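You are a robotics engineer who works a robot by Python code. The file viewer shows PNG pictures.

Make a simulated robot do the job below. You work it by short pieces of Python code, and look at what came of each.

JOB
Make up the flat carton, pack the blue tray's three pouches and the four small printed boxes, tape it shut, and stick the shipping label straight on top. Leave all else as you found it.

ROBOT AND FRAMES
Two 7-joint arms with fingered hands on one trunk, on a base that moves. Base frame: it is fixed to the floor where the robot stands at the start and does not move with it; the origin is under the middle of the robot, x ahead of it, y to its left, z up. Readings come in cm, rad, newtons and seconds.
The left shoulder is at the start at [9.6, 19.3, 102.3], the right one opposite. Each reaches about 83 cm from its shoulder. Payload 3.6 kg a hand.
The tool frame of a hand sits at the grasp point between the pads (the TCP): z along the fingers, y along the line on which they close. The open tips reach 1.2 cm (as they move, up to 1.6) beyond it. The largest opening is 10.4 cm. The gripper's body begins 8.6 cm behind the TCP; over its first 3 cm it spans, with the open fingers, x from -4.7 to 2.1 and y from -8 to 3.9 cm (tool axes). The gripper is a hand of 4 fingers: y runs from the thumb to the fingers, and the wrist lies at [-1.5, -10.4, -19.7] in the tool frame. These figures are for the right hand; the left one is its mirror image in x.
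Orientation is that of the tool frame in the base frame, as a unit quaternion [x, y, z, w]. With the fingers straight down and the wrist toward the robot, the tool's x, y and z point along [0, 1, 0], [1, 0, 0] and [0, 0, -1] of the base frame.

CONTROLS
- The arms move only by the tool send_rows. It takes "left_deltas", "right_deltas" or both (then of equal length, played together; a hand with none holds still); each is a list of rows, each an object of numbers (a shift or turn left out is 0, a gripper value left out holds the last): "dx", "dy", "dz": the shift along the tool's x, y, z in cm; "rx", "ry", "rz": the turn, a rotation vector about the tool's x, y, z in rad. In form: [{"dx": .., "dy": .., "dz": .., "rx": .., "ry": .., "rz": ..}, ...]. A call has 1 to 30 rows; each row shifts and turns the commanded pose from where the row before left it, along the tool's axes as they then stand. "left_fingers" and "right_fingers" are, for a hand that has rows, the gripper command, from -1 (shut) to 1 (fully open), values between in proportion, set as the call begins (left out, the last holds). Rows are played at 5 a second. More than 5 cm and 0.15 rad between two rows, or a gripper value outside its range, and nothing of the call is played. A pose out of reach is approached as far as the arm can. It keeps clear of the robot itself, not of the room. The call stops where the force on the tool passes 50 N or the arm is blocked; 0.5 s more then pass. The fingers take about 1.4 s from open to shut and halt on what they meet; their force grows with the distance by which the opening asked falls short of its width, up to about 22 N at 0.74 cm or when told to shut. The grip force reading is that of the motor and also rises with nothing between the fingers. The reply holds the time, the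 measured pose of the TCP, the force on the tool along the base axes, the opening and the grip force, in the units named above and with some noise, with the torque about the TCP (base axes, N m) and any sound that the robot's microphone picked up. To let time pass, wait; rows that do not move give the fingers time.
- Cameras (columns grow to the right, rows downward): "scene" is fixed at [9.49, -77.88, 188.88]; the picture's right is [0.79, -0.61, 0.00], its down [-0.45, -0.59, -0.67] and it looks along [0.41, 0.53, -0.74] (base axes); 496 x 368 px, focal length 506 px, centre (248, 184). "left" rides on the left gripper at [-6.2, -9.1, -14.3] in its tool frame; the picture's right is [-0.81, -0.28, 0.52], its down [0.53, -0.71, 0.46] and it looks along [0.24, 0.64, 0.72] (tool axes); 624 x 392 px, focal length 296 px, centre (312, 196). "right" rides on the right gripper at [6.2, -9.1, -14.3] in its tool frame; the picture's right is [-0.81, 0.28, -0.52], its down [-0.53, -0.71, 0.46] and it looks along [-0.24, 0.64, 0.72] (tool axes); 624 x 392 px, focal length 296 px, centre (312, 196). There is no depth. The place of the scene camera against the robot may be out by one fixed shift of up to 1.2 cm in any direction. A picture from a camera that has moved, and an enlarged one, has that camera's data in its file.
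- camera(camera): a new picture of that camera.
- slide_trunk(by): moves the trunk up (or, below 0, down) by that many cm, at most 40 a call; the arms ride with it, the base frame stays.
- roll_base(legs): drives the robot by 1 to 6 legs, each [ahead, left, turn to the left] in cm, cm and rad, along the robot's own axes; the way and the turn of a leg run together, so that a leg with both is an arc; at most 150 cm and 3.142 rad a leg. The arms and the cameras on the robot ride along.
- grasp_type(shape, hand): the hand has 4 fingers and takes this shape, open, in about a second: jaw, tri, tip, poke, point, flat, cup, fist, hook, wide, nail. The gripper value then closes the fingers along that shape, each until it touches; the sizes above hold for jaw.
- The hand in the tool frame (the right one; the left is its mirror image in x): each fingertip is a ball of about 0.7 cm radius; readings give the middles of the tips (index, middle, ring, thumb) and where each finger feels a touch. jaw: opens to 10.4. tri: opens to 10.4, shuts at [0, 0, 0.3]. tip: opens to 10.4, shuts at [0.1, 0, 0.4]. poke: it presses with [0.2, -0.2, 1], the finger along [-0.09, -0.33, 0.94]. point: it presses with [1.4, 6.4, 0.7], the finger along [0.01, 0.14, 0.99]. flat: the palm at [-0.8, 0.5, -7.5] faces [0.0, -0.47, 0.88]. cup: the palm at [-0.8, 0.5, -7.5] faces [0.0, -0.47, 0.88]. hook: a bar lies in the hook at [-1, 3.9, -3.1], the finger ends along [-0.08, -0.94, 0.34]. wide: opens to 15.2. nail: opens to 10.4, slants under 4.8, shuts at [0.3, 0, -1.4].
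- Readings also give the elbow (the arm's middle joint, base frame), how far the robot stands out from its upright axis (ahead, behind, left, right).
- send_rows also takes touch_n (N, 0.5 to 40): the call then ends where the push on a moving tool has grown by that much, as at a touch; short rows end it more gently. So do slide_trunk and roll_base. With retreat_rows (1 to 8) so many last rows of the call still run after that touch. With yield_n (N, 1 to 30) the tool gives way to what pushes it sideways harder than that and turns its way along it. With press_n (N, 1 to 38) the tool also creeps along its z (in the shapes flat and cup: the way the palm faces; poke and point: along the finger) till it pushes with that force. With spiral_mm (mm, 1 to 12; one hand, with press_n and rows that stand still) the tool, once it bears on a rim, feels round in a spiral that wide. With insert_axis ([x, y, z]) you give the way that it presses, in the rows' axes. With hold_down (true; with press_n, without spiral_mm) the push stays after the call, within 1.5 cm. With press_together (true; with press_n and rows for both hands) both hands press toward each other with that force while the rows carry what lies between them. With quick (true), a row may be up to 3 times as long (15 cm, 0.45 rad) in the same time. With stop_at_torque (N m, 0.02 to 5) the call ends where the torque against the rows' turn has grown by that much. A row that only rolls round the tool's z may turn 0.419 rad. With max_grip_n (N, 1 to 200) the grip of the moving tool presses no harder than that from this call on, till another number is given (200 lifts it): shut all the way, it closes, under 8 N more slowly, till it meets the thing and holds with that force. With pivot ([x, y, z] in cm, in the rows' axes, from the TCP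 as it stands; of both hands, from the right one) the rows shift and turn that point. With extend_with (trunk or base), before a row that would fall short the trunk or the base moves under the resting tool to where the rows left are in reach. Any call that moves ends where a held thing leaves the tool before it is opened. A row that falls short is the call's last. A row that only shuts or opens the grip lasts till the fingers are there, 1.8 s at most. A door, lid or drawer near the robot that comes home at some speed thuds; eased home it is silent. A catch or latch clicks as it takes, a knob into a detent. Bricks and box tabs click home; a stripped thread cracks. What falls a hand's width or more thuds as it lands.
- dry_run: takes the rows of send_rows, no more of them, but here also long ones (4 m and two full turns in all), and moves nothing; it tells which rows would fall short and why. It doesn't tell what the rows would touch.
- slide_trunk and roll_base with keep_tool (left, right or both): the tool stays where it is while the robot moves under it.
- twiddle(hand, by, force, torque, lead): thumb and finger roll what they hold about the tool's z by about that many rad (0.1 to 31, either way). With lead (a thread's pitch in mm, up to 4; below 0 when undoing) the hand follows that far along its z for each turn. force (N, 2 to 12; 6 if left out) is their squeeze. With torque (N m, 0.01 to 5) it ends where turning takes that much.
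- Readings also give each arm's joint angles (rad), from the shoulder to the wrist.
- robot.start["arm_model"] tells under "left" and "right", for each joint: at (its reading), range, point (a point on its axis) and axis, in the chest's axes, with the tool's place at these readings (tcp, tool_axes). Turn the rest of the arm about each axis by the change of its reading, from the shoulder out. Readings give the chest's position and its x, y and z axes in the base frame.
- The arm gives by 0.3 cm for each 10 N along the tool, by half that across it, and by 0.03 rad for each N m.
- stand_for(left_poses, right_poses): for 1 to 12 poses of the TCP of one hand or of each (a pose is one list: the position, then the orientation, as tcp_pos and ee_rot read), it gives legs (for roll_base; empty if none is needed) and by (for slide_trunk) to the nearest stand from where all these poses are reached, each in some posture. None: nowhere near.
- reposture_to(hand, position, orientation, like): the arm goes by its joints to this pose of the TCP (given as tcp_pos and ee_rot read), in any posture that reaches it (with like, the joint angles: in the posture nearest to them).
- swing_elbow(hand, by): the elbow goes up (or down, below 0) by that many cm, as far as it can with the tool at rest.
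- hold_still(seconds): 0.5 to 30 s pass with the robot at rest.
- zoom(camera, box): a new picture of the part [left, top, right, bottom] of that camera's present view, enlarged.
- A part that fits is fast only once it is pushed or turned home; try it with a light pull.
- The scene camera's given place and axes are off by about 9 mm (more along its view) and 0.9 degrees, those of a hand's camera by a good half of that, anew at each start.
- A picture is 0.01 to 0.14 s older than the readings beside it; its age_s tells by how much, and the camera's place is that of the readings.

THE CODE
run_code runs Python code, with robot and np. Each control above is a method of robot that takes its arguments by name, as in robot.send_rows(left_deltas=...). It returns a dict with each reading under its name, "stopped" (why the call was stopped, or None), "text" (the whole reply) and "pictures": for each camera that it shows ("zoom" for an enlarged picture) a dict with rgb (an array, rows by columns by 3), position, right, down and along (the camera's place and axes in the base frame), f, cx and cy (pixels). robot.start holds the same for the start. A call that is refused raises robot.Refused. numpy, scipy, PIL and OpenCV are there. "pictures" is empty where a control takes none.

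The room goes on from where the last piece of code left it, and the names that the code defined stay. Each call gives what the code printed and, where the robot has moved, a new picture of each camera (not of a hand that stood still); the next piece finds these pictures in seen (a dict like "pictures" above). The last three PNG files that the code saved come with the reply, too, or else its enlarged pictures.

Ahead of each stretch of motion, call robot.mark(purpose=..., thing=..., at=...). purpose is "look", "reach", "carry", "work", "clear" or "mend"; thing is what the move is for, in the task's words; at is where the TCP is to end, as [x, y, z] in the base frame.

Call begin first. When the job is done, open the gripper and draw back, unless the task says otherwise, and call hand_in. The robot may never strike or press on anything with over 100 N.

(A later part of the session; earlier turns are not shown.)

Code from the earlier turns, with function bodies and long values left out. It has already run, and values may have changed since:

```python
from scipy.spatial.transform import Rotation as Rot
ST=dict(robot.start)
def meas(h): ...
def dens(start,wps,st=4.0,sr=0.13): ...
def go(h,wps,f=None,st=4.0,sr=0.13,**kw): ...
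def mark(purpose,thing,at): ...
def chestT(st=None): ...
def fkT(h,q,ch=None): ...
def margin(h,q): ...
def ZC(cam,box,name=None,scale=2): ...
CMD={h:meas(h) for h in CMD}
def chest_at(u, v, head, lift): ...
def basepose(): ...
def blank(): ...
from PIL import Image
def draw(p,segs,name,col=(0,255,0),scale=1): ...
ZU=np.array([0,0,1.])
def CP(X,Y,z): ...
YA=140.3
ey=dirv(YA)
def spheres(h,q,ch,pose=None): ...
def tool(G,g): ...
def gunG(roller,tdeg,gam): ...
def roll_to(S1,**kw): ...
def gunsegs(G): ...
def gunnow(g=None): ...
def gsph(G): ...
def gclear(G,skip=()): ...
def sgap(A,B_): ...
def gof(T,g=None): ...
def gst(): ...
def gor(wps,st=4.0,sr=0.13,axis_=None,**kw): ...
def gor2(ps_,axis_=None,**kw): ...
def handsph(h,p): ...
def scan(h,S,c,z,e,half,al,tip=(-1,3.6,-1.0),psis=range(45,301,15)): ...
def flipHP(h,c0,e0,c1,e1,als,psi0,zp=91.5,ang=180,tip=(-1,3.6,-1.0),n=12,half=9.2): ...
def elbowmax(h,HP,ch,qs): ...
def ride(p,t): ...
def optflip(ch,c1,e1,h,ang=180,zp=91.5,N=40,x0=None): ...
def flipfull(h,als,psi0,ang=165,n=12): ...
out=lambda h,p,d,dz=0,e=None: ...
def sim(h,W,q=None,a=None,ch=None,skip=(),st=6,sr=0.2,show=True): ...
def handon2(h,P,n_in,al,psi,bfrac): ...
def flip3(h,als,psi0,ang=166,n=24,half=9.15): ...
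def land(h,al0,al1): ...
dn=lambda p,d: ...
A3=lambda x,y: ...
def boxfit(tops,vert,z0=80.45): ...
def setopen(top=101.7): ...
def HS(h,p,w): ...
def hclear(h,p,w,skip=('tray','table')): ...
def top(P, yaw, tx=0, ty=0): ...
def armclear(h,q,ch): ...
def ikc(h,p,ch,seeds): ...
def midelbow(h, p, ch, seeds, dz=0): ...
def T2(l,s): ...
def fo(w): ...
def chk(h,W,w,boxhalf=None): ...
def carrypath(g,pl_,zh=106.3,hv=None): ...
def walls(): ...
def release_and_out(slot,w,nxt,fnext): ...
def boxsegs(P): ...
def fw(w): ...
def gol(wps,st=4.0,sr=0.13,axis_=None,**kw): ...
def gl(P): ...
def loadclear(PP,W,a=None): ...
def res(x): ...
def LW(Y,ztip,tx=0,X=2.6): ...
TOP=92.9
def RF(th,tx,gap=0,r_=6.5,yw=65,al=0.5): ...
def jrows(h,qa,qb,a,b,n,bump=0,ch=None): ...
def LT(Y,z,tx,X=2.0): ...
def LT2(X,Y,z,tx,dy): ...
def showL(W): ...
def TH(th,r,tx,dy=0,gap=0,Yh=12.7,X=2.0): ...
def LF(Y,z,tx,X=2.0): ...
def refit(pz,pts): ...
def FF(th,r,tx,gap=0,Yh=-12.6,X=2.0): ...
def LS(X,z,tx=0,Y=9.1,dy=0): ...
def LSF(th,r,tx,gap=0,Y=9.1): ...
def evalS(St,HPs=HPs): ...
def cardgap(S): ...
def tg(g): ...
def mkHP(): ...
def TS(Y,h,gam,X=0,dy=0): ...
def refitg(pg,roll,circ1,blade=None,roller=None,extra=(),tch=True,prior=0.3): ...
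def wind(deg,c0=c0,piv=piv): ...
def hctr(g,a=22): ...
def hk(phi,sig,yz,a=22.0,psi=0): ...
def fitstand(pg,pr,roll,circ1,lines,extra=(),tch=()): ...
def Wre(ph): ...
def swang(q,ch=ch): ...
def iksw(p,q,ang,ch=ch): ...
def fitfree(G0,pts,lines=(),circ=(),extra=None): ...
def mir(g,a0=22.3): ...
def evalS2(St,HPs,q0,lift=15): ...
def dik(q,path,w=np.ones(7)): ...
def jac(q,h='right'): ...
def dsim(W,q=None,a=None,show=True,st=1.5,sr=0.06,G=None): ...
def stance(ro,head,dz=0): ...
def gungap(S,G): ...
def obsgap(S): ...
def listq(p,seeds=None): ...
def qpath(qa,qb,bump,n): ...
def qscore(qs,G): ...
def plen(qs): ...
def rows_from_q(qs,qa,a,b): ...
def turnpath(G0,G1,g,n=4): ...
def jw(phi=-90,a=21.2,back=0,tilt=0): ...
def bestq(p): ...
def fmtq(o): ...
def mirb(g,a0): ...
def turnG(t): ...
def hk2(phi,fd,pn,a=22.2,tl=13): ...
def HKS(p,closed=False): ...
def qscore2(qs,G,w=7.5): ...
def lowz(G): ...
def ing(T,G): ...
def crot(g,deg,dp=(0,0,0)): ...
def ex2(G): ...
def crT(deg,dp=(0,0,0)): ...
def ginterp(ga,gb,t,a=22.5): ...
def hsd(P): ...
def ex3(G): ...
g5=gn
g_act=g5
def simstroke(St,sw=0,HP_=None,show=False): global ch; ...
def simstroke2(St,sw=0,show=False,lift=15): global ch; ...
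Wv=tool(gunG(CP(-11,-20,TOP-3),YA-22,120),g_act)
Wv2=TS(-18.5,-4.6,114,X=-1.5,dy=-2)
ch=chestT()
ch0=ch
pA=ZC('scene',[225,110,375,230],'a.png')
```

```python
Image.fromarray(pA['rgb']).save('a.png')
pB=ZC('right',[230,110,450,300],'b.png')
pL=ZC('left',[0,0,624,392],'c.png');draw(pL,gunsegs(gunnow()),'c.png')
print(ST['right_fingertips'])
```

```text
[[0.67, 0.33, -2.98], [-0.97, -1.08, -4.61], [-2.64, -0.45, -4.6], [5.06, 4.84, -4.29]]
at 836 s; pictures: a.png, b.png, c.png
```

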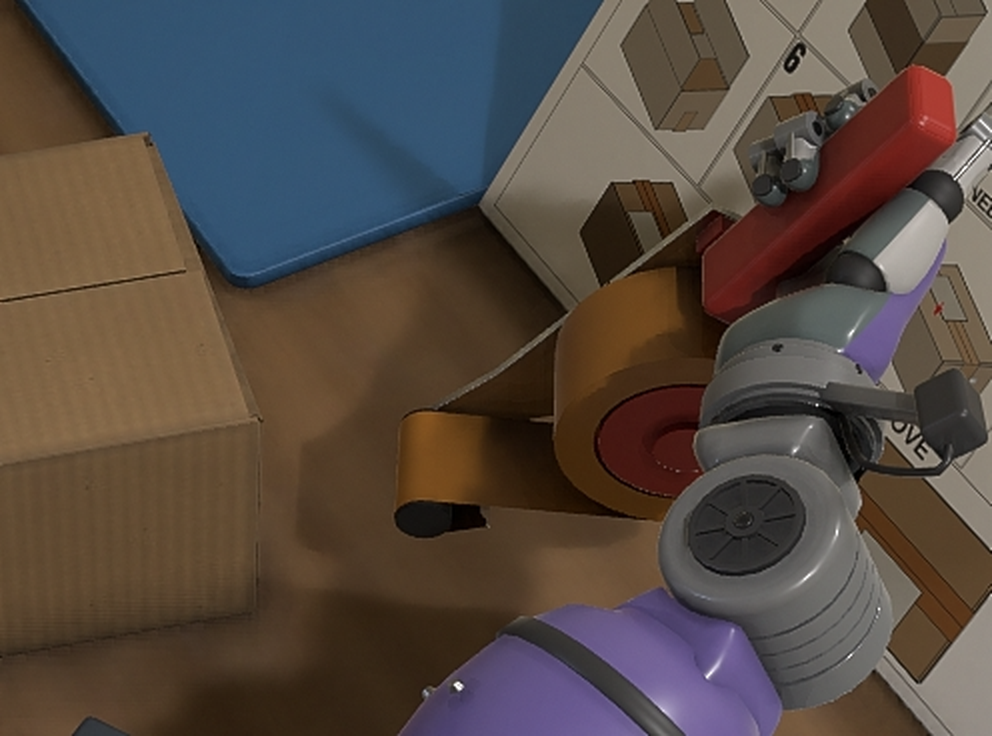

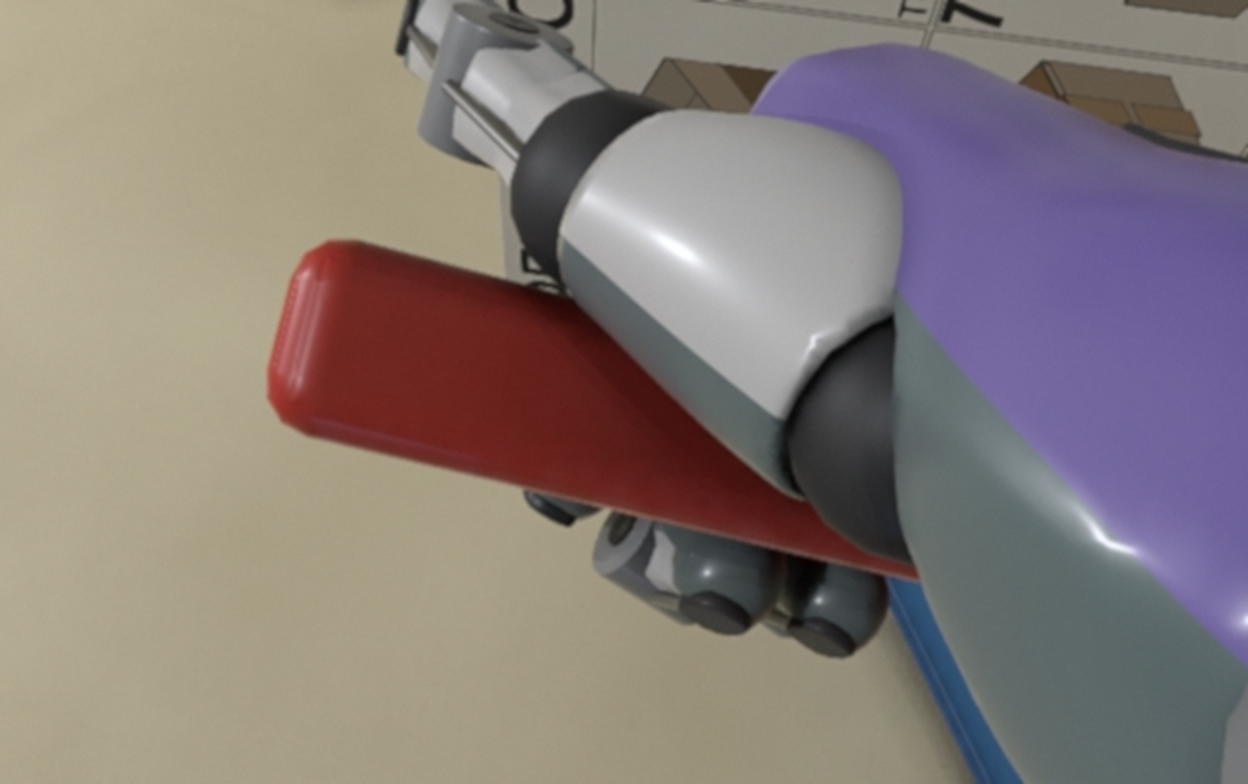

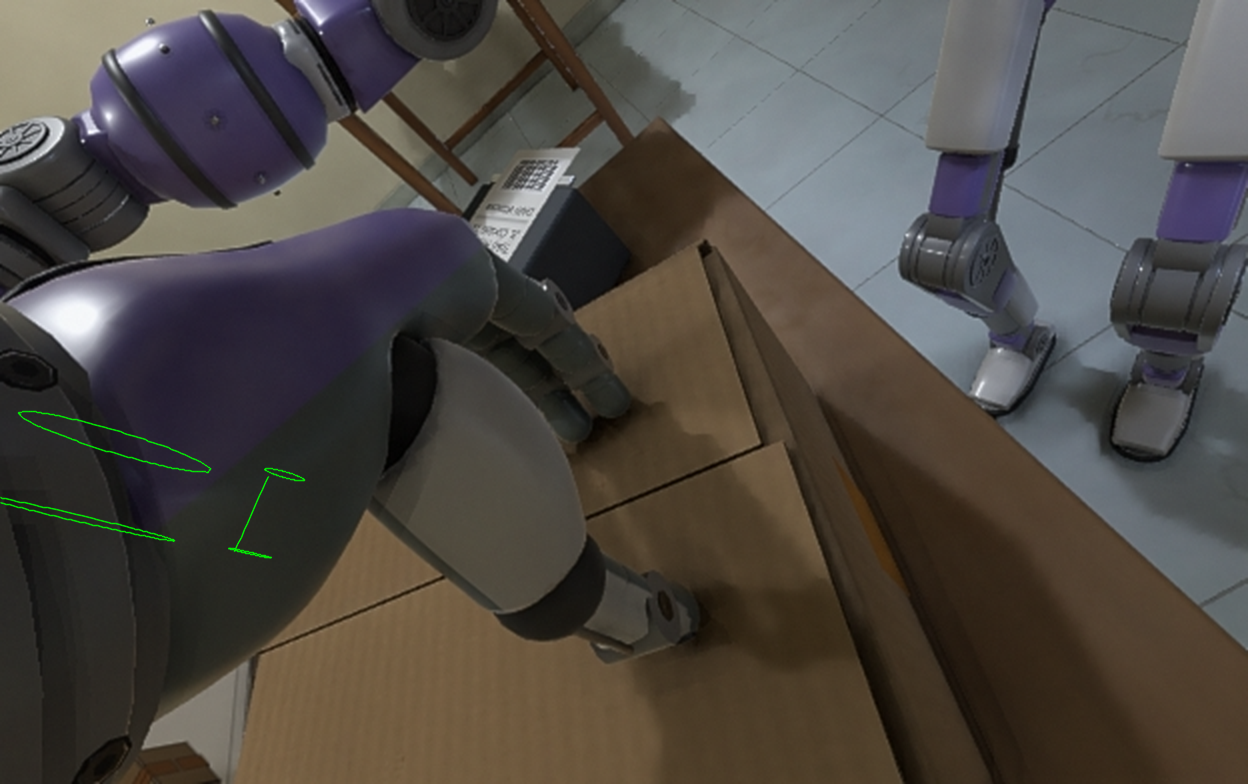

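```python
circ=[(pA,[(555,440),(570,395),(620,368),(670,358),(600,504),(650,520)],(10.5,5.95,-2.55,5.4)),
(pA,[(570,315),(610,280),(660,267)],(10.5,5.95,2.55,5.4)),(pA,[(395,518),(420,502),(422,537)],(0,0,-2.55,1.2)),(pA,[(425,410)],(0,0,2.55,1.2))]
lines=[(pA,[(720,242),(905,72)],((17,2.65,1.45),(29,2.65,1.45))),(pA,[(735,318),(945,150)],((17,4.55,-1.45),(29,4.55,-1.45))),
(pB,[(305,433),(900,578)],((17,2.6,-1.25),(29,2.6,-1.25))),(pB,[(355,241),(560,297)],((17,4.6,-1.25),(29,4.6,-1.25))),(pB,[(288,285),(268,375)],((29.2,2.55,-1.15),(29.2,4.65,-1.15)))]
pts=[(pA,np.array([423,519]),(0,0,-2.55)),(pA,np.array([922,122]),(29.0,2.7,-1.4))]
TC=[x for x in ST['right_touch'] if x]
for ex_ in (None,ex3):
    G=fitfree(gunnow(),pts,lines,circ,ex_)
    gn=ing(meas('right'),G);print(G[0]-gunnow()[0],'g',gn[0],gn[1].round(2).tolist(),hctr(gn),'vs g5',np.degrees(Rot.from_matrix(gn[1]@g5[1].T).as_rotvec()).round(1),np.round(ex3(G),2))
draw(pA,gunsegs(G),'a.png');draw(pB,gunsegs(G),'b.png')
```

```text
res [ 0.02  0.03 -0.13 -0.11  0.06 -0.03  0.66  0.08  0.01  0.06 -0.08 -0.06  0.05  0.02  0.1   0.11  0.05  0.1   0.04  0.08  0.2   0.15  0.24  0.    0.01  0.    0.04]
[-0.19 -0.13 -0.37] g [25.22  0.73  4.51] [[0.94, -0.2, 0.27], [0.31, 0.79, -0.52], [-0.11, 0.57, 0.81]] [-1.64  0.34 -6.01] vs g5 [-4.9 -1.   0.6] [0.27 0.17 0.34 0.21]
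res [ 0.04  0.03 -0.15 -0.14  0.04 -0.07  0.64  0.05  0.04  0.09 -0.08 -0.05  0.1   0.07  0.09  0.11  0.06  0.11  0.03  0.06  0.21  0.16  0.26  0.02  0.01  0.01  0.04  0.21  0.19  0.26  0.28]
[-0.15 -0.09 -0.43] g [25.27  0.72  4.43] [[0.94, -0.2, 0.27], [0.31, 0.8, -0.52], [-0.11, 0.57, 0.81]] [-1.68  0.4  -5.97] vs g5 [-5.  -0.9  0.6] [0.21 0.19 0.26 0.28]
at 836 s; pictures: a.png, b.png
```

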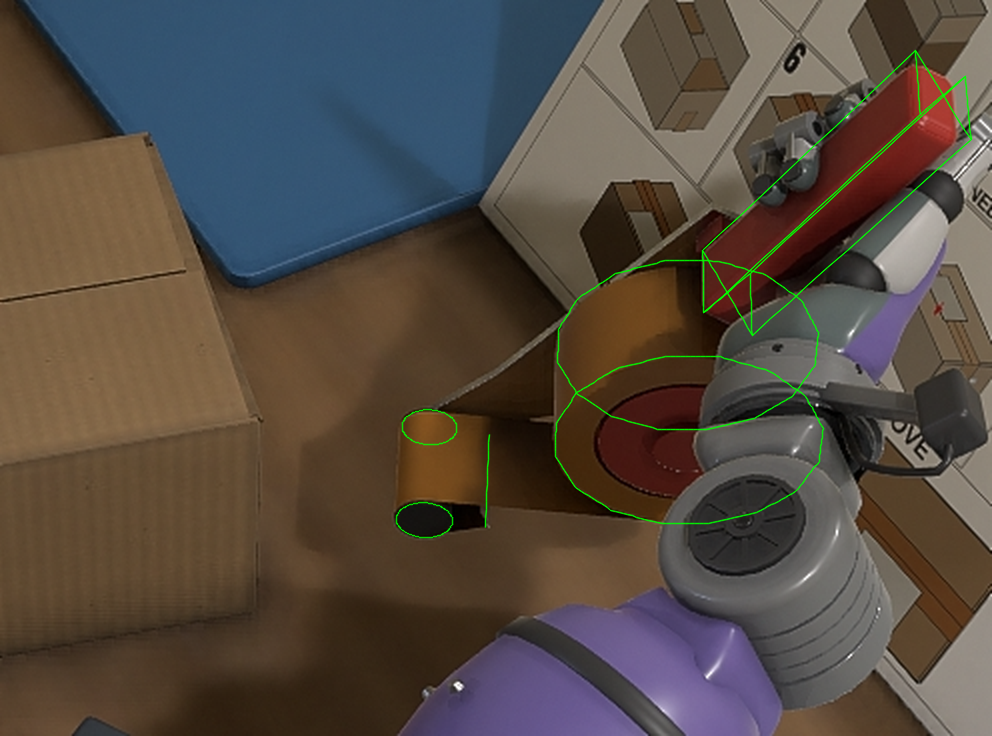

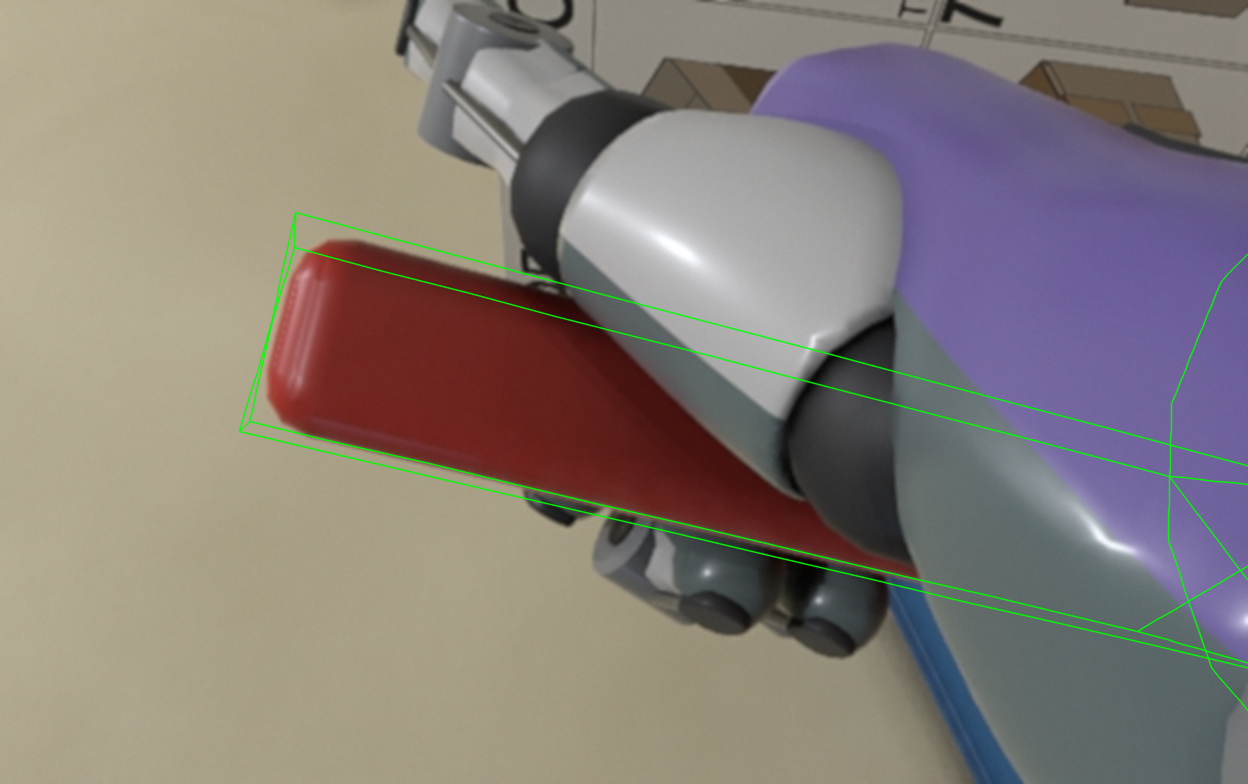

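```python
g6=gn;g_act=g6;CMD['right']=meas('right')
W=[TS(-18.0,-4.4,115,X=-3,dy=-4),TS(-15.7,-5.1,113,X=0.1,dy=1)]
for p in dens(CMD['right'],W,2.5,0.1):
    G=gof(p);print(G[0].round(1),gclear(G),cardgap(gsph(G)),cardgap(HKS(p,True)))
q=dsim(W)
r=gor(W,st=1.6,sr=0.07)
print(ST['right_fingertips'],ST['right_joint angles'],ST['right_finger_gap'])
pA=ZC('scene',[215,80,365,200],'a.png');draw(pA,gunsegs(gunnow()),'b.png')
pB=ZC('right',[230,110,450,300],'c.png')
```

```text
[73.3  0.3 89.4] (4.9, 'carton') 9.0 11.1
[73.3  1.7 89.2] (4.4, 'carton') 8.8 11.0
[73.3  3.1 89. ] (4.1, 'carton') 8.6 10.8
[73.4  4.4 88.8] (3.9, 'carton') 8.4 10.7
[73.5  5.8 88.7] (3.7, 'carton') 8.1 10.6
[73.6  7.1 88.5] (3.5, 'carton') 7.9 10.4
[73.1  8.3 88.3] (2.8, 'carton') 8.2 11.0
[72.7  9.5 88. ] (2.0, 'carton') 8.6 11.6
[72.2 10.7 87.8] (1.3, 'carton') 8.9 12.1
   [ 86.   8. 111.] [ 1.6  0.3 -0.   0.5  1.7 -0.9  0.8] e0.0 m0.46 (8.4, 'label') (17.4, 'printer', 17) elb [ 50. -20. 107.]
   [ 84.  12. 111.] [ 1.7  0.2 -0.   0.4  1.7 -0.9  0.7] e0.8 m0.28 (13.2, 'printer') (14.8, 'carton', 17) elb [ 49. -17. 108.]
  > stops so far: 1
roller [ -0.1  -15.44  -4.91] gam 113.2 F [ 0.39 -0.59 -4.6 ] M [-0.05 -0.19  0.02] | left F [-1.5  2.3 16.1]
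[[0.67, 0.33, -2.98], [-0.97, -1.08, -4.61], [-2.68, -0.57, -4.67], [5.06, 4.84, -4.29]] [1.78, 0.093, 0.778, 0.278, 0.963, -1.045, 0.613] 1.04
at 840 s; pictures: scene, right, a.png, b.png, c.png
```

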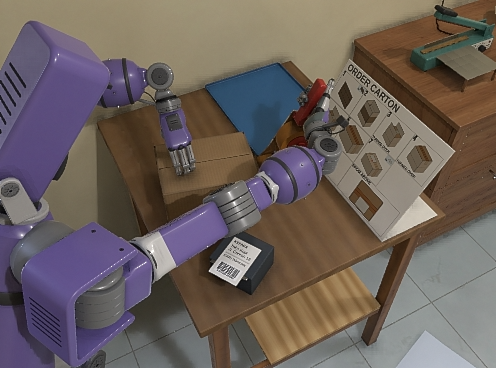

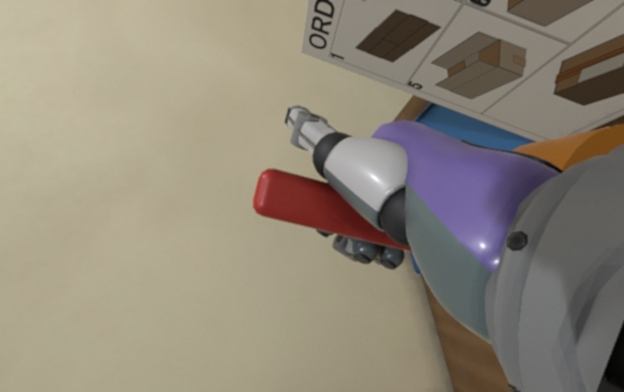

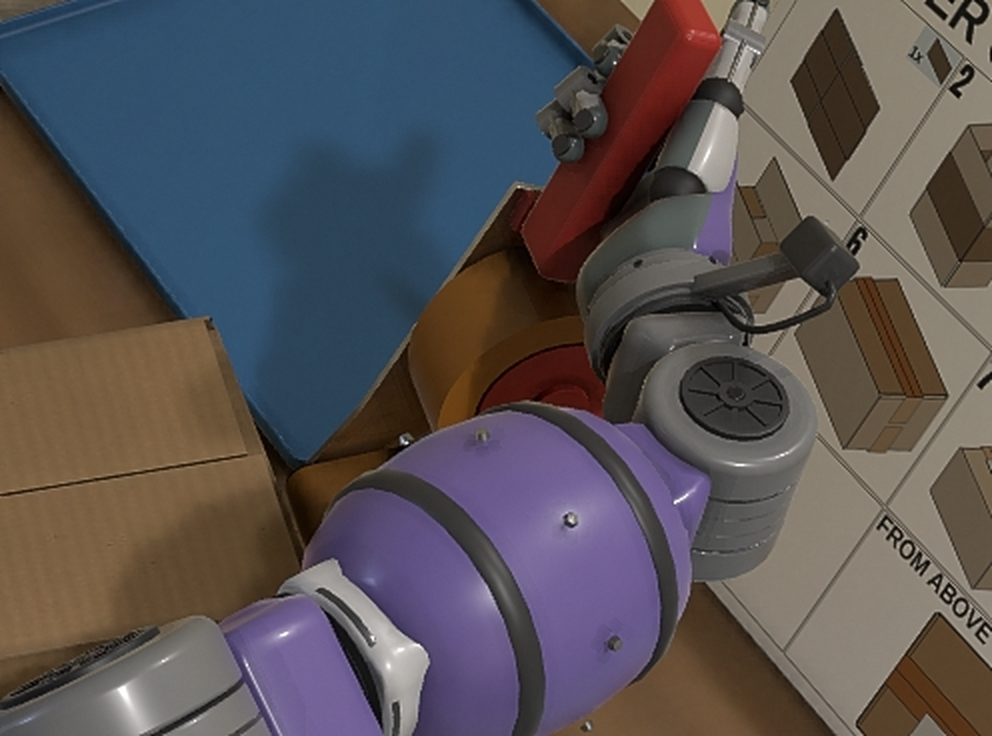

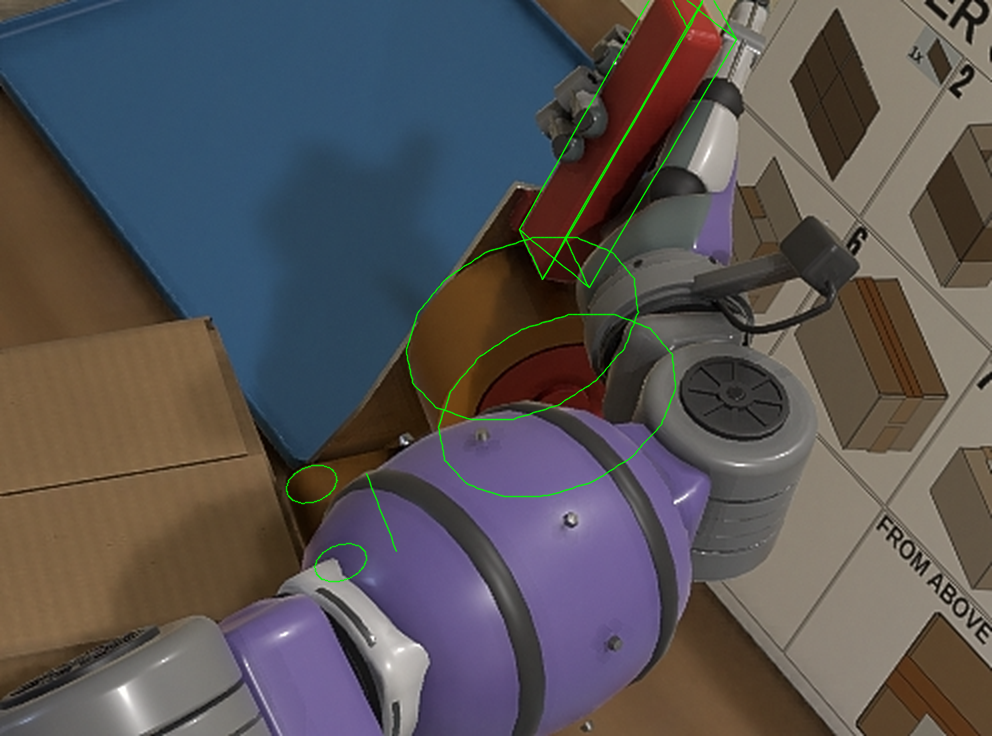

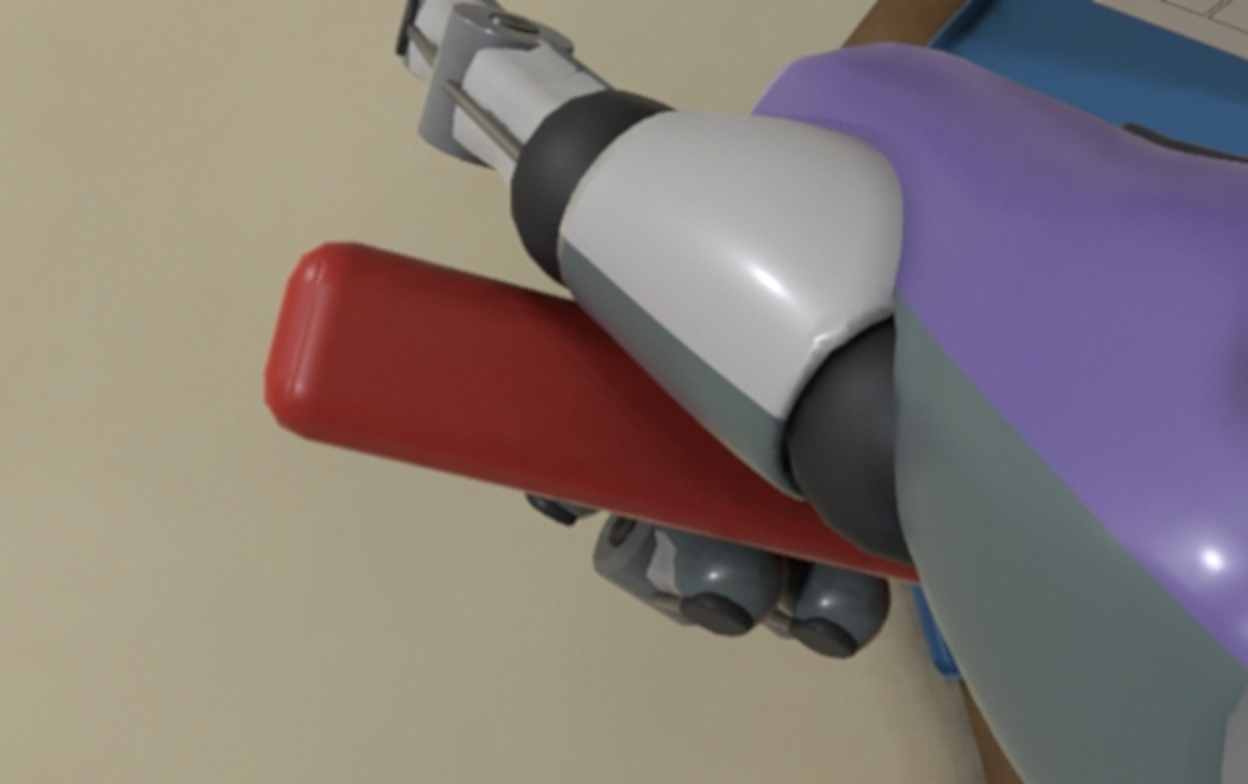

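```python
ch=chestT();print(swang(np.array(ST['right_joint angles']),ch),ST['right_elbow'],CMD['right'][0]-meas('right')[0])
q=dsim(mkHP()[1:]);blank()
```

```text
42.059934340251424 [46.32, -23.78, 110.54] [ 0.22  0.16 -0.15]
   [ 82.  13. 111.] [ 1.6 -0.   0.7  0.7  0.9 -1.1  0.8] e0.2 m0.36 (11.9, 'carton') (13.7, 'carton', 17) elb [ 47. -13. 106.]
   [ 81.  13. 117.] [ 1.7 -0.1  0.7  0.8  0.9 -1.2  0.9] e0.0 m0.31 (12.5, 'carton') (14.5, 'carton', 17) elb [ 47. -11. 107.]
   [ 77.  14. 118.] [ 1.6 -0.2  0.6  1.1  0.8 -1.2  1. ] e0.0 m0.22 (11.6, 'printer') (17.7, 'carton', 17) elb [ 44.  -9. 104.]
   [ 66.  17. 119.] [ 1.3 -0.4  0.4  1.6  0.7 -1.3  1. ] e0.0 m0.02 (10.2, 'printer') (17.3, 'carton', 17) elb [37. -5. 99.]
   [ 55.  20. 119.] [ 1.1 -0.4  0.1  1.9  0.7 -1.2  1.1] e0.0 m0.00 (9.6, 'label') (17.9, 'carton', 17) elb [31. -7. 94.]
   [ 44.  23. 118.] [ 0.8 -0.4 -0.3  2.2  0.5 -1.1  1. ] e0.0 m0.00 (10.0, 'table') (17.3, 'carton', 17) elb [26. -8. 91.]
   [ 32.  26. 115.] [ 0.6 -0.4 -0.7  2.2  0.1 -0.9  1. ] e0.0 m0.00 (11.1, 'table') (16.8, 'carton', 17) elb [ 19. -10.  89.]
   [ 26.  28. 110.] [ 0.5 -0.3 -0.9  2.2 -0.1 -0.8  0.9] e0.0 m0.02 (15.2, 'table') (17.8, 'carton', 17) elb [ 17. -14.  88.]
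   [ 26.  28. 104.] [ 0.5 -0.2 -0.9  2.1 -0.1 -0.6  0.9] e0.0 m0.10 (15.5, 'carton') (15.1, 'carton', 17) elb [ 17. -18.  87.]
   [ 31.  27. 108.] [ 0.5 -0.2 -0.8  2.2  0.1 -0.7  1. ] e0.0 m0.17 (13.9, 'carton') (13.5, 'carton', 17) elb [ 19. -16.  87.]
at 840 s; pictures: x.png
```

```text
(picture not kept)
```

```python
HP=mkHP();q=dik(np.array(ST['right_joint angles']),dens(CMD['right'],HP[1:4],1.5,0.06))[-1];a0=swang(q,ch);z0=fkT('right',q,ch)[2][3][2];print(a0)
torso=np.array([(*(ch[0]+ch[1]@np.array([0,0,dz])),12) for dz in(-30,-20,-10,0,10,20,30)])
ps_=dens(HP[3],HP[4:],1.5,0.06)
for an in np.arange(a0,-25,-10):
    q,_=iksw(HP[3],q,an,ch);qs=dik(q,ps_);Q=np.array(qs)
    print('%.0f dz %.1f'%(an,fkT('right',q,ch)[2][3][2]-z0),'m%.2f'%min(margin('right',x) for x in qs),'q2',Q[:,1].min().round(2),'q6',Q[:,5].max().round(2),min(armclear('right',x,ch) for x in qs),'torso',min(sgap(spheres('right',x,ch)[4:],torso) for x in qs[::2]))
```

```text
35.4398121529745
35 dz 0.0 m0.00 q2 -0.4 q6 -0.56 (9.6, 'label') torso 1.3
25 dz -1.2 m0.00 q2 -0.4 q6 -0.56 (7.6, 'label') torso 1.3
15 dz -2.0 m0.03 q2 -0.38 q6 -0.56 (4.9, 'label') torso 1.6
5 dz -2.4 m0.13 q2 -0.27 q6 -0.58 (3.2, 'label') torso 3.0
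-5 dz -2.4 m0.22 q2 -0.19 q6 -0.6 (2.9, 'label') torso 4.2
-15 dz -2.0 m0.27 q2 -0.12 q6 -0.63 (3.2, 'label') torso 5.1
-25 dz -1.3 m0.27 q2 -0.07 q6 -0.59 (3.3, 'label') torso 5.8
at 840 s; pictures: none, as the robot has not moved
```

```python
mark('work','tape',TS(13.3,-5,50)[0])
r=gor([TS(-14.15,-5.25,113,X=0.25,dy=1)],st=0.5)
r=gor2([CMD['right']]*10,axis_=ey,press_n=4.5)
print(ST['right_fingertips'],ST['right_joint angles'],ST['right_finger_gap'])
pA=ZC('scene',[215,80,365,200],'a.png');draw(pA,gunsegs(gunnow()),'a.png')
pB=ZC('right',[230,110,450,300],'c.png')
```

```text
> stops so far: 1
roller [  0.23 -14.1   -5.3 ] gam 113.1 F [ 0.52 -0.64 -4.4 ] M [-0.1  -0.17  0.05] | left F [-3.1  2.5 14.8]
  > right_mean force: [0.94, -0.66, -3.92]
roller [  0.1  -13.55  -5.44] gam 112.4 F [ 0.01 -1.43 -4.9 ] M [-0.46 -0.15  0.09] | left F [-1.9  2.  16.4]
[[0.72, 0.16, -3.08], [-1.04, -1.17, -4.75], [-2.69, -0.59, -4.82], [4.98, 4.86, -4.17]] [1.649, -0.07, 0.824, 0.658, 0.848, -1.159, 0.752] 0.95
at 844 s; pictures: scene, right, a.png, c.png
```

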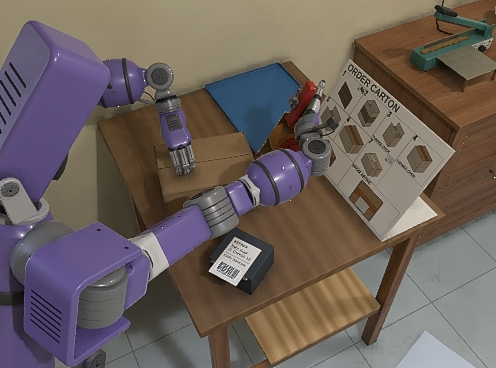

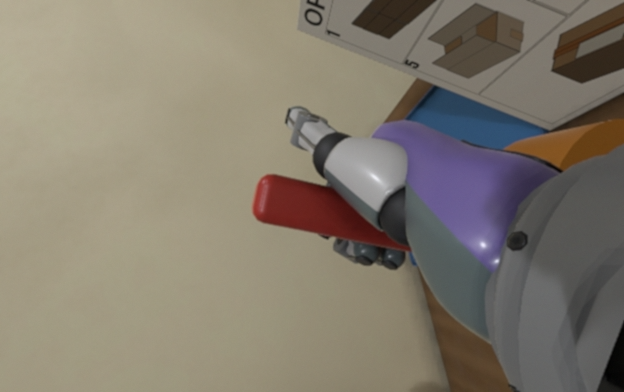

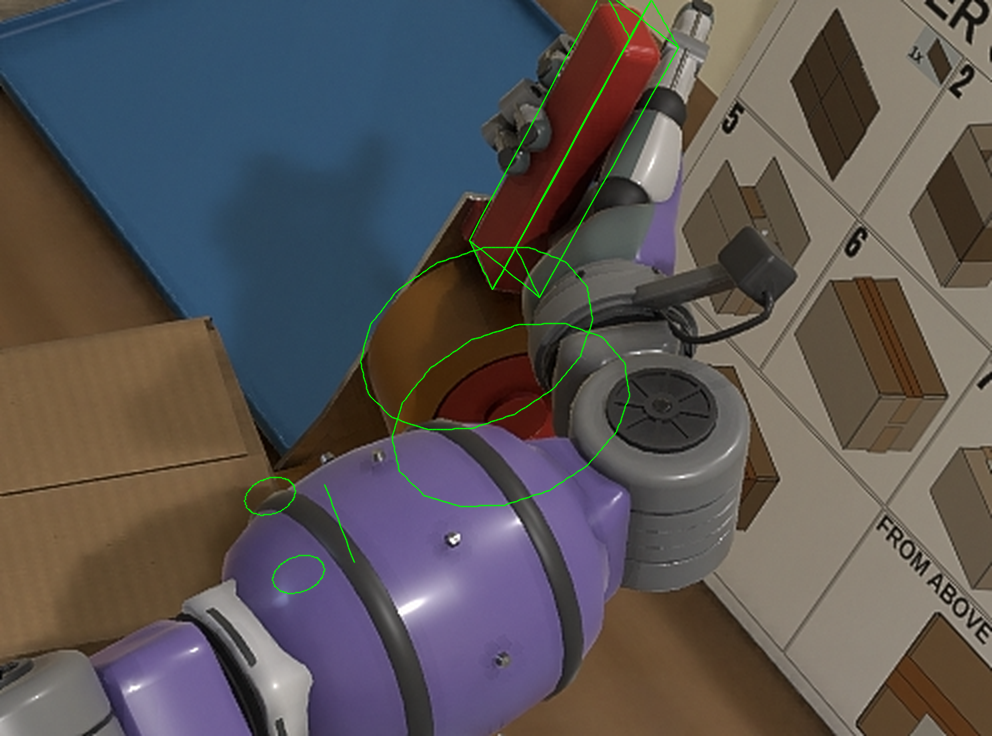

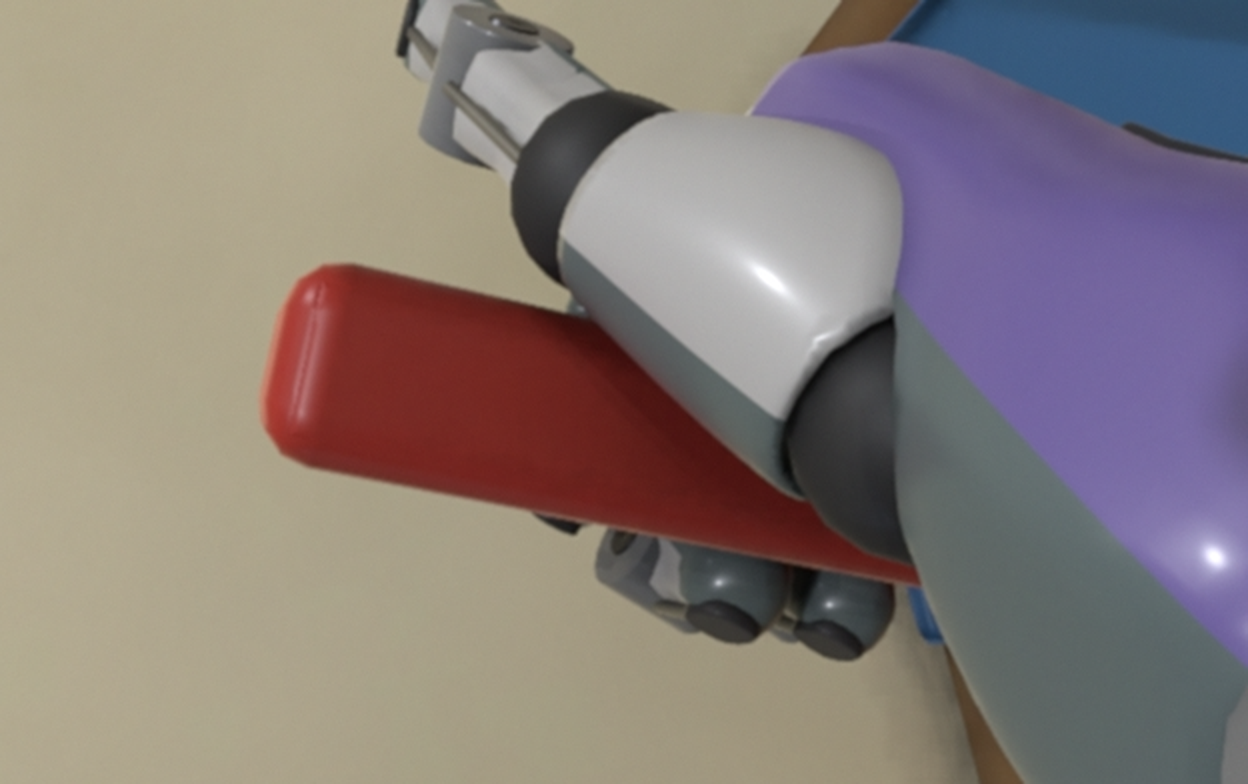

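```python
r=gor2([CMD['right']]*12,axis_=ey,press_n=4.5)
print(ST['right_fingertips'],ST['right_touch'],ST['right_finger_gap'])
pA=ZC('scene',[215,80,365,200],'a.png');draw(pA,gunsegs(gunnow()),'a.png')
pB=ZC('right',[230,110,450,300],'c.png')
```

```text
> right_mean force: [2.15, -1.18, -3.86]
roller [  0.   -13.16  -5.42] gam 112.1 F [ 0.63 -3.24 -4.1 ] M [-0.65 -0.13  0.13] | left F [-2.1  2.1 16. ]
[[0.63, -0.01, -3.2], [-1.02, -1.22, -4.83], [-2.69, -0.59, -4.82], [4.98, 4.86, -4.17]] [[0.69, -0.3, -3.66], [-0.93, -0.99, -4.84], [-3.01, 2.45, -5.67], [1.94, -0.96, -7.08]] 0.93
at 847 s; pictures: scene, right, a.png, c.png
```

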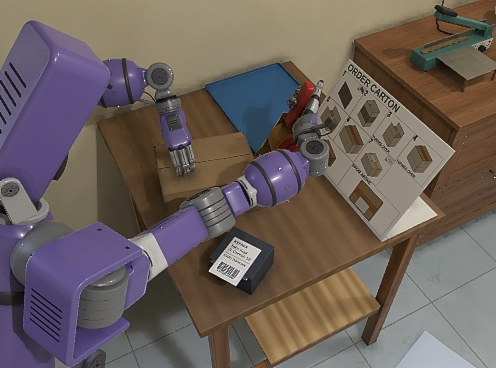

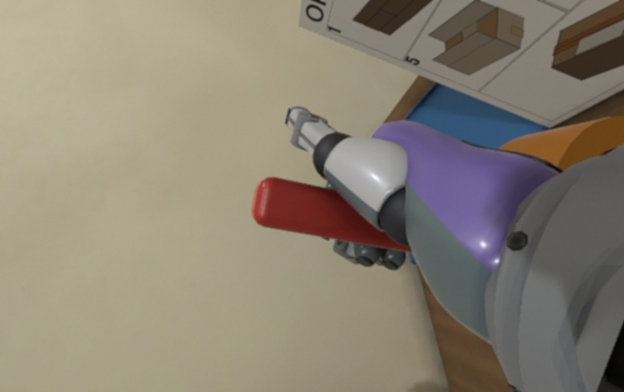

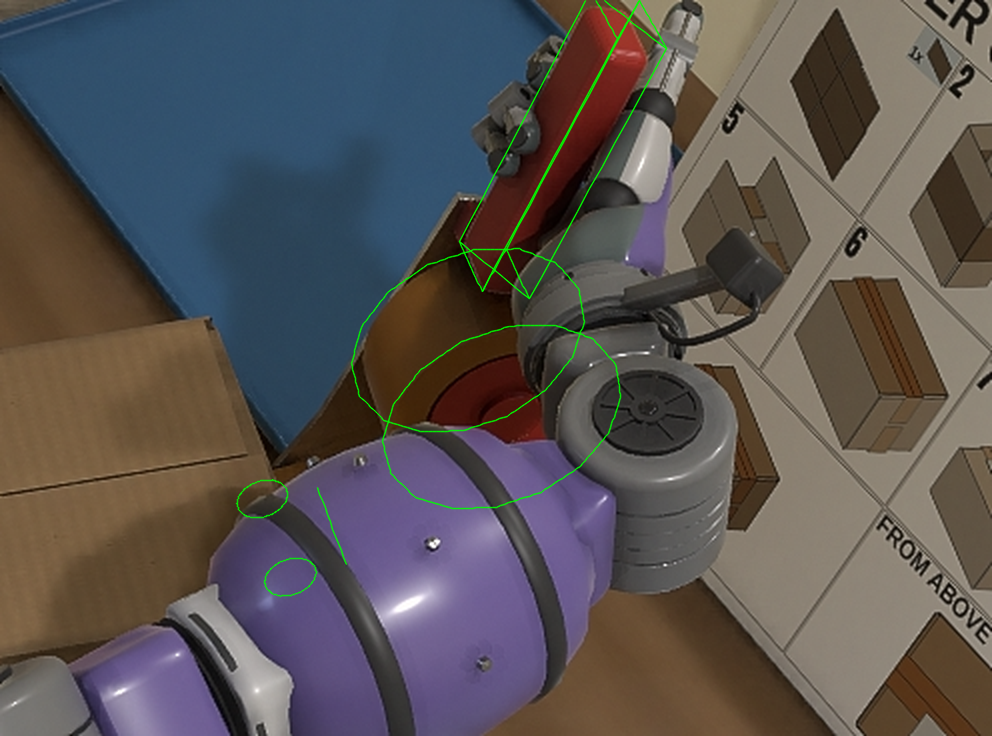

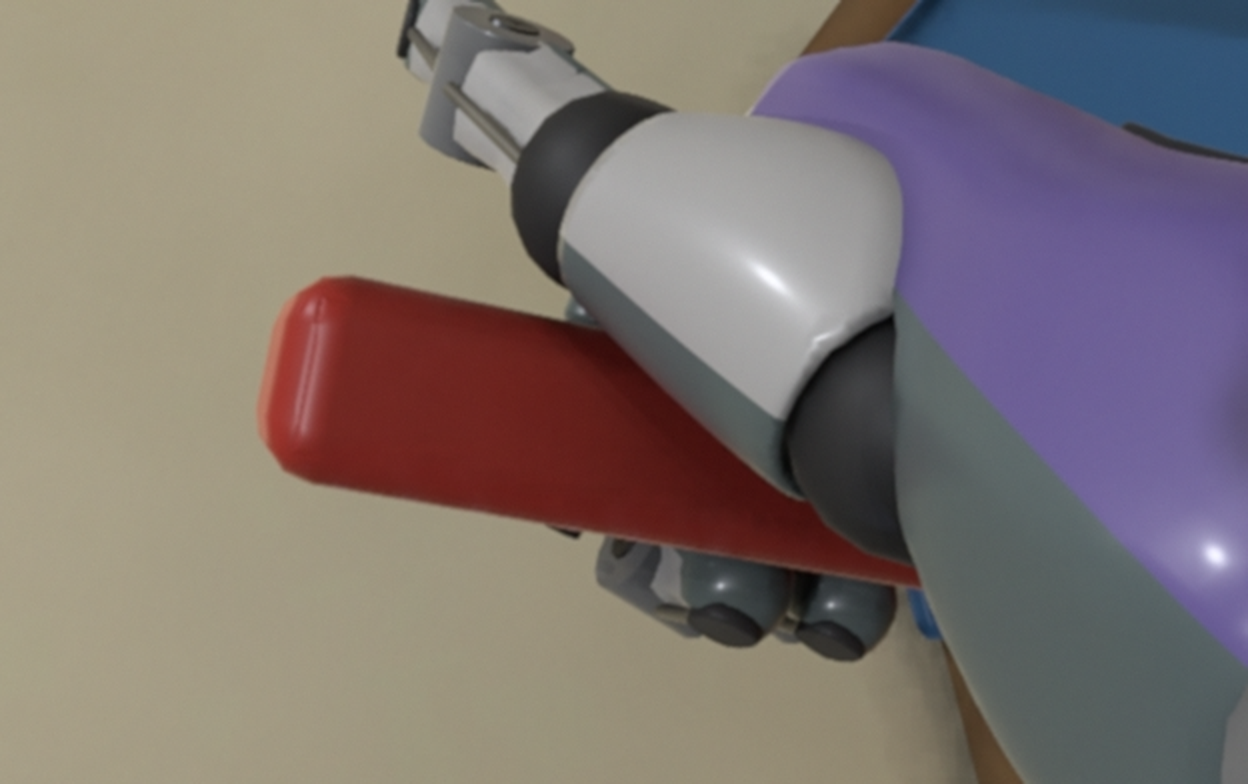

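```python
p0,R0=CMD['right']
r=gor2([(p0+ey*d,R0) for d in(0.15,0.3,0.45,0.6,0.6,0.6,0.6,0.6)],axis_=ey,press_n=4.5)
print(ST['right_fingertips'],ST['right_touch'],ST['right_finger_gap'])
pA=ZC('scene',[215,80,365,200],'a.png');draw(pA,gunsegs(gunnow()),'a.png')
pB=ZC('right',[230,110,450,300],'c.png')
```

```text
> right_mean force: [3.3, -1.96, -3.92]
roller [  0.06 -12.76  -5.59] gam 111.7 F [-0.92 -4.18 -3.8 ] M [-0.9  -0.09  0.16] | left F [-2.9  2.4 16. ]
[[0.56, 0.01, -3.19], [-0.99, -1.46, -4.82], [-2.69, -0.59, -4.82], [4.98, 4.86, -4.17]] [[0.75, -0.27, -3.61], [-0.9, -1.06, -5.01], [-3.13, 2.4, -5.53], [1.84, -1.15, -7.11]] 0.88
at 849 s; pictures: scene, right, a.png, c.png
```

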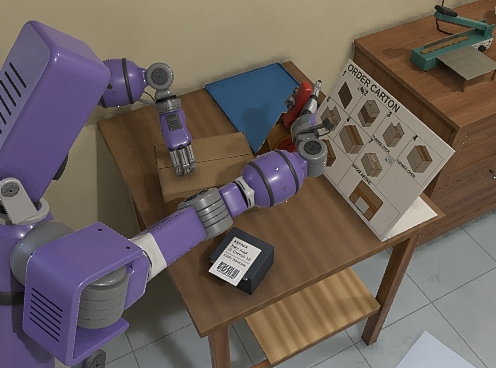

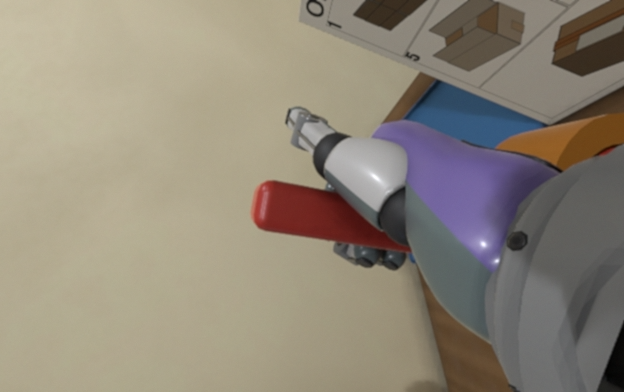

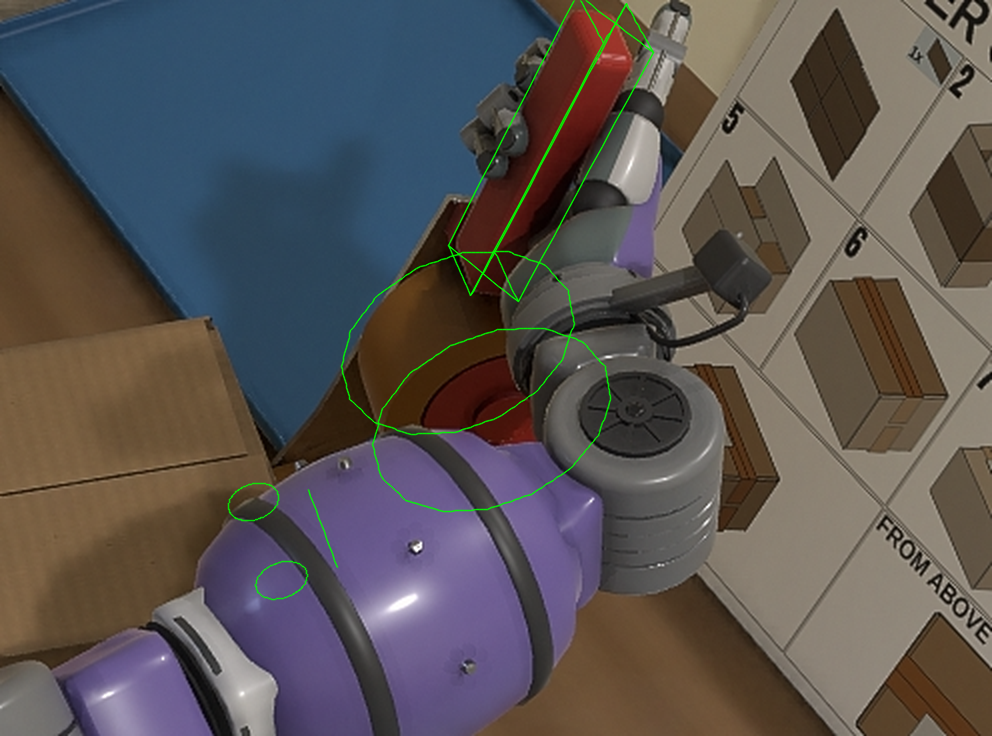

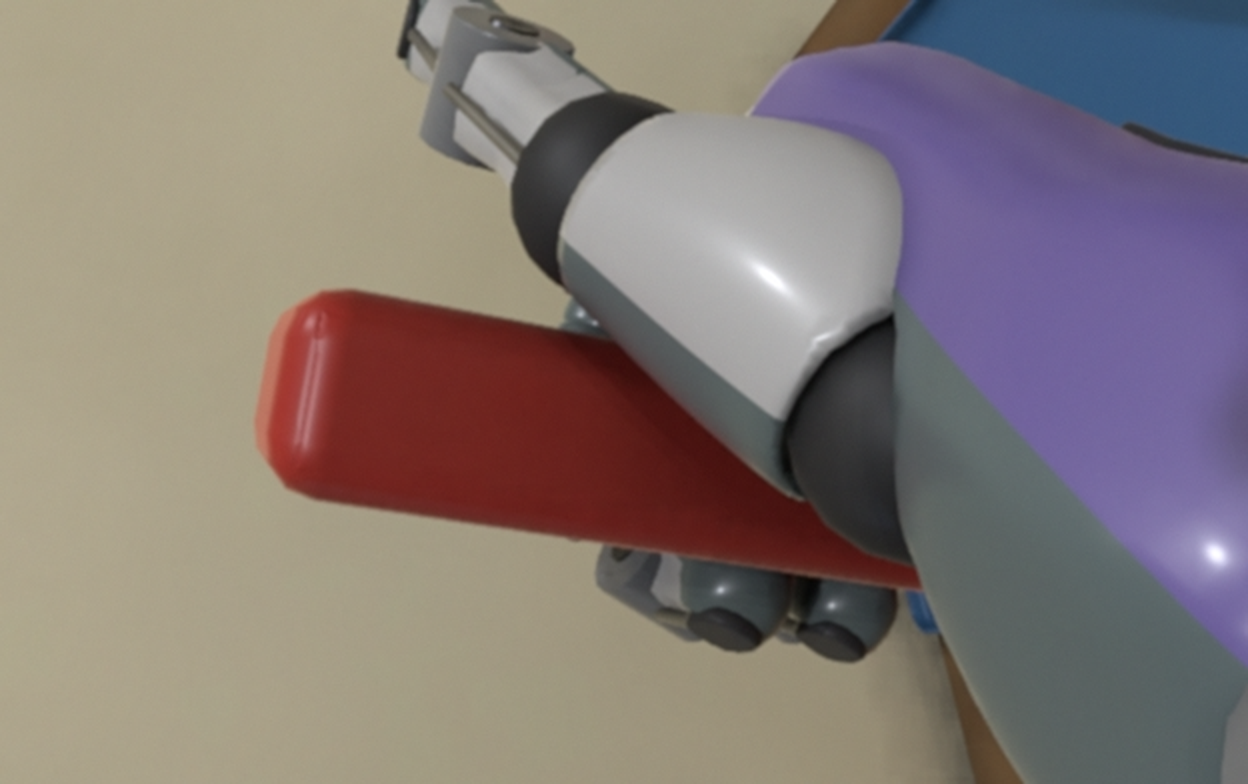

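```python
p0,R0=CMD['right']
ps_=[(p0+ey*d,R0) for d in(0.2,0.4,0.4,0.4)]+[(p0+ey*0.4+ZU*z,R0) for z in np.arange(0.4,3.3,0.4)]
r=gor2(ps_,axis_=ey,press_n=4.8)
print(ST['right_fingertips'],ST['right_touch'],ST['right_finger_gap'])
pA=ZC('scene',[215,80,365,200],'a.png');draw(pA,gunsegs(gunnow()),'a.png')
pB=ZC('right',[230,110,450,300],'c.png')
```

```text
roller [  0.12 -12.53  -2.27] gam 111.6 F [-0.21 -4.51 -3.6 ] M [-0.98 -0.16  0.18] | left F [-1.7  1.7 16.4]
[[0.59, -0.14, -3.24], [-1.02, -1.51, -4.87], [-2.66, -0.68, -4.83], [4.98, 4.86, -4.17]] [[0.56, -0.4, -3.7], [-0.89, -1.2, -4.99], [-3.1, 2.45, -5.61], [1.87, -1.19, -7.31]] 0.84
at 852 s; pictures: scene, right, a.png, c.png
```

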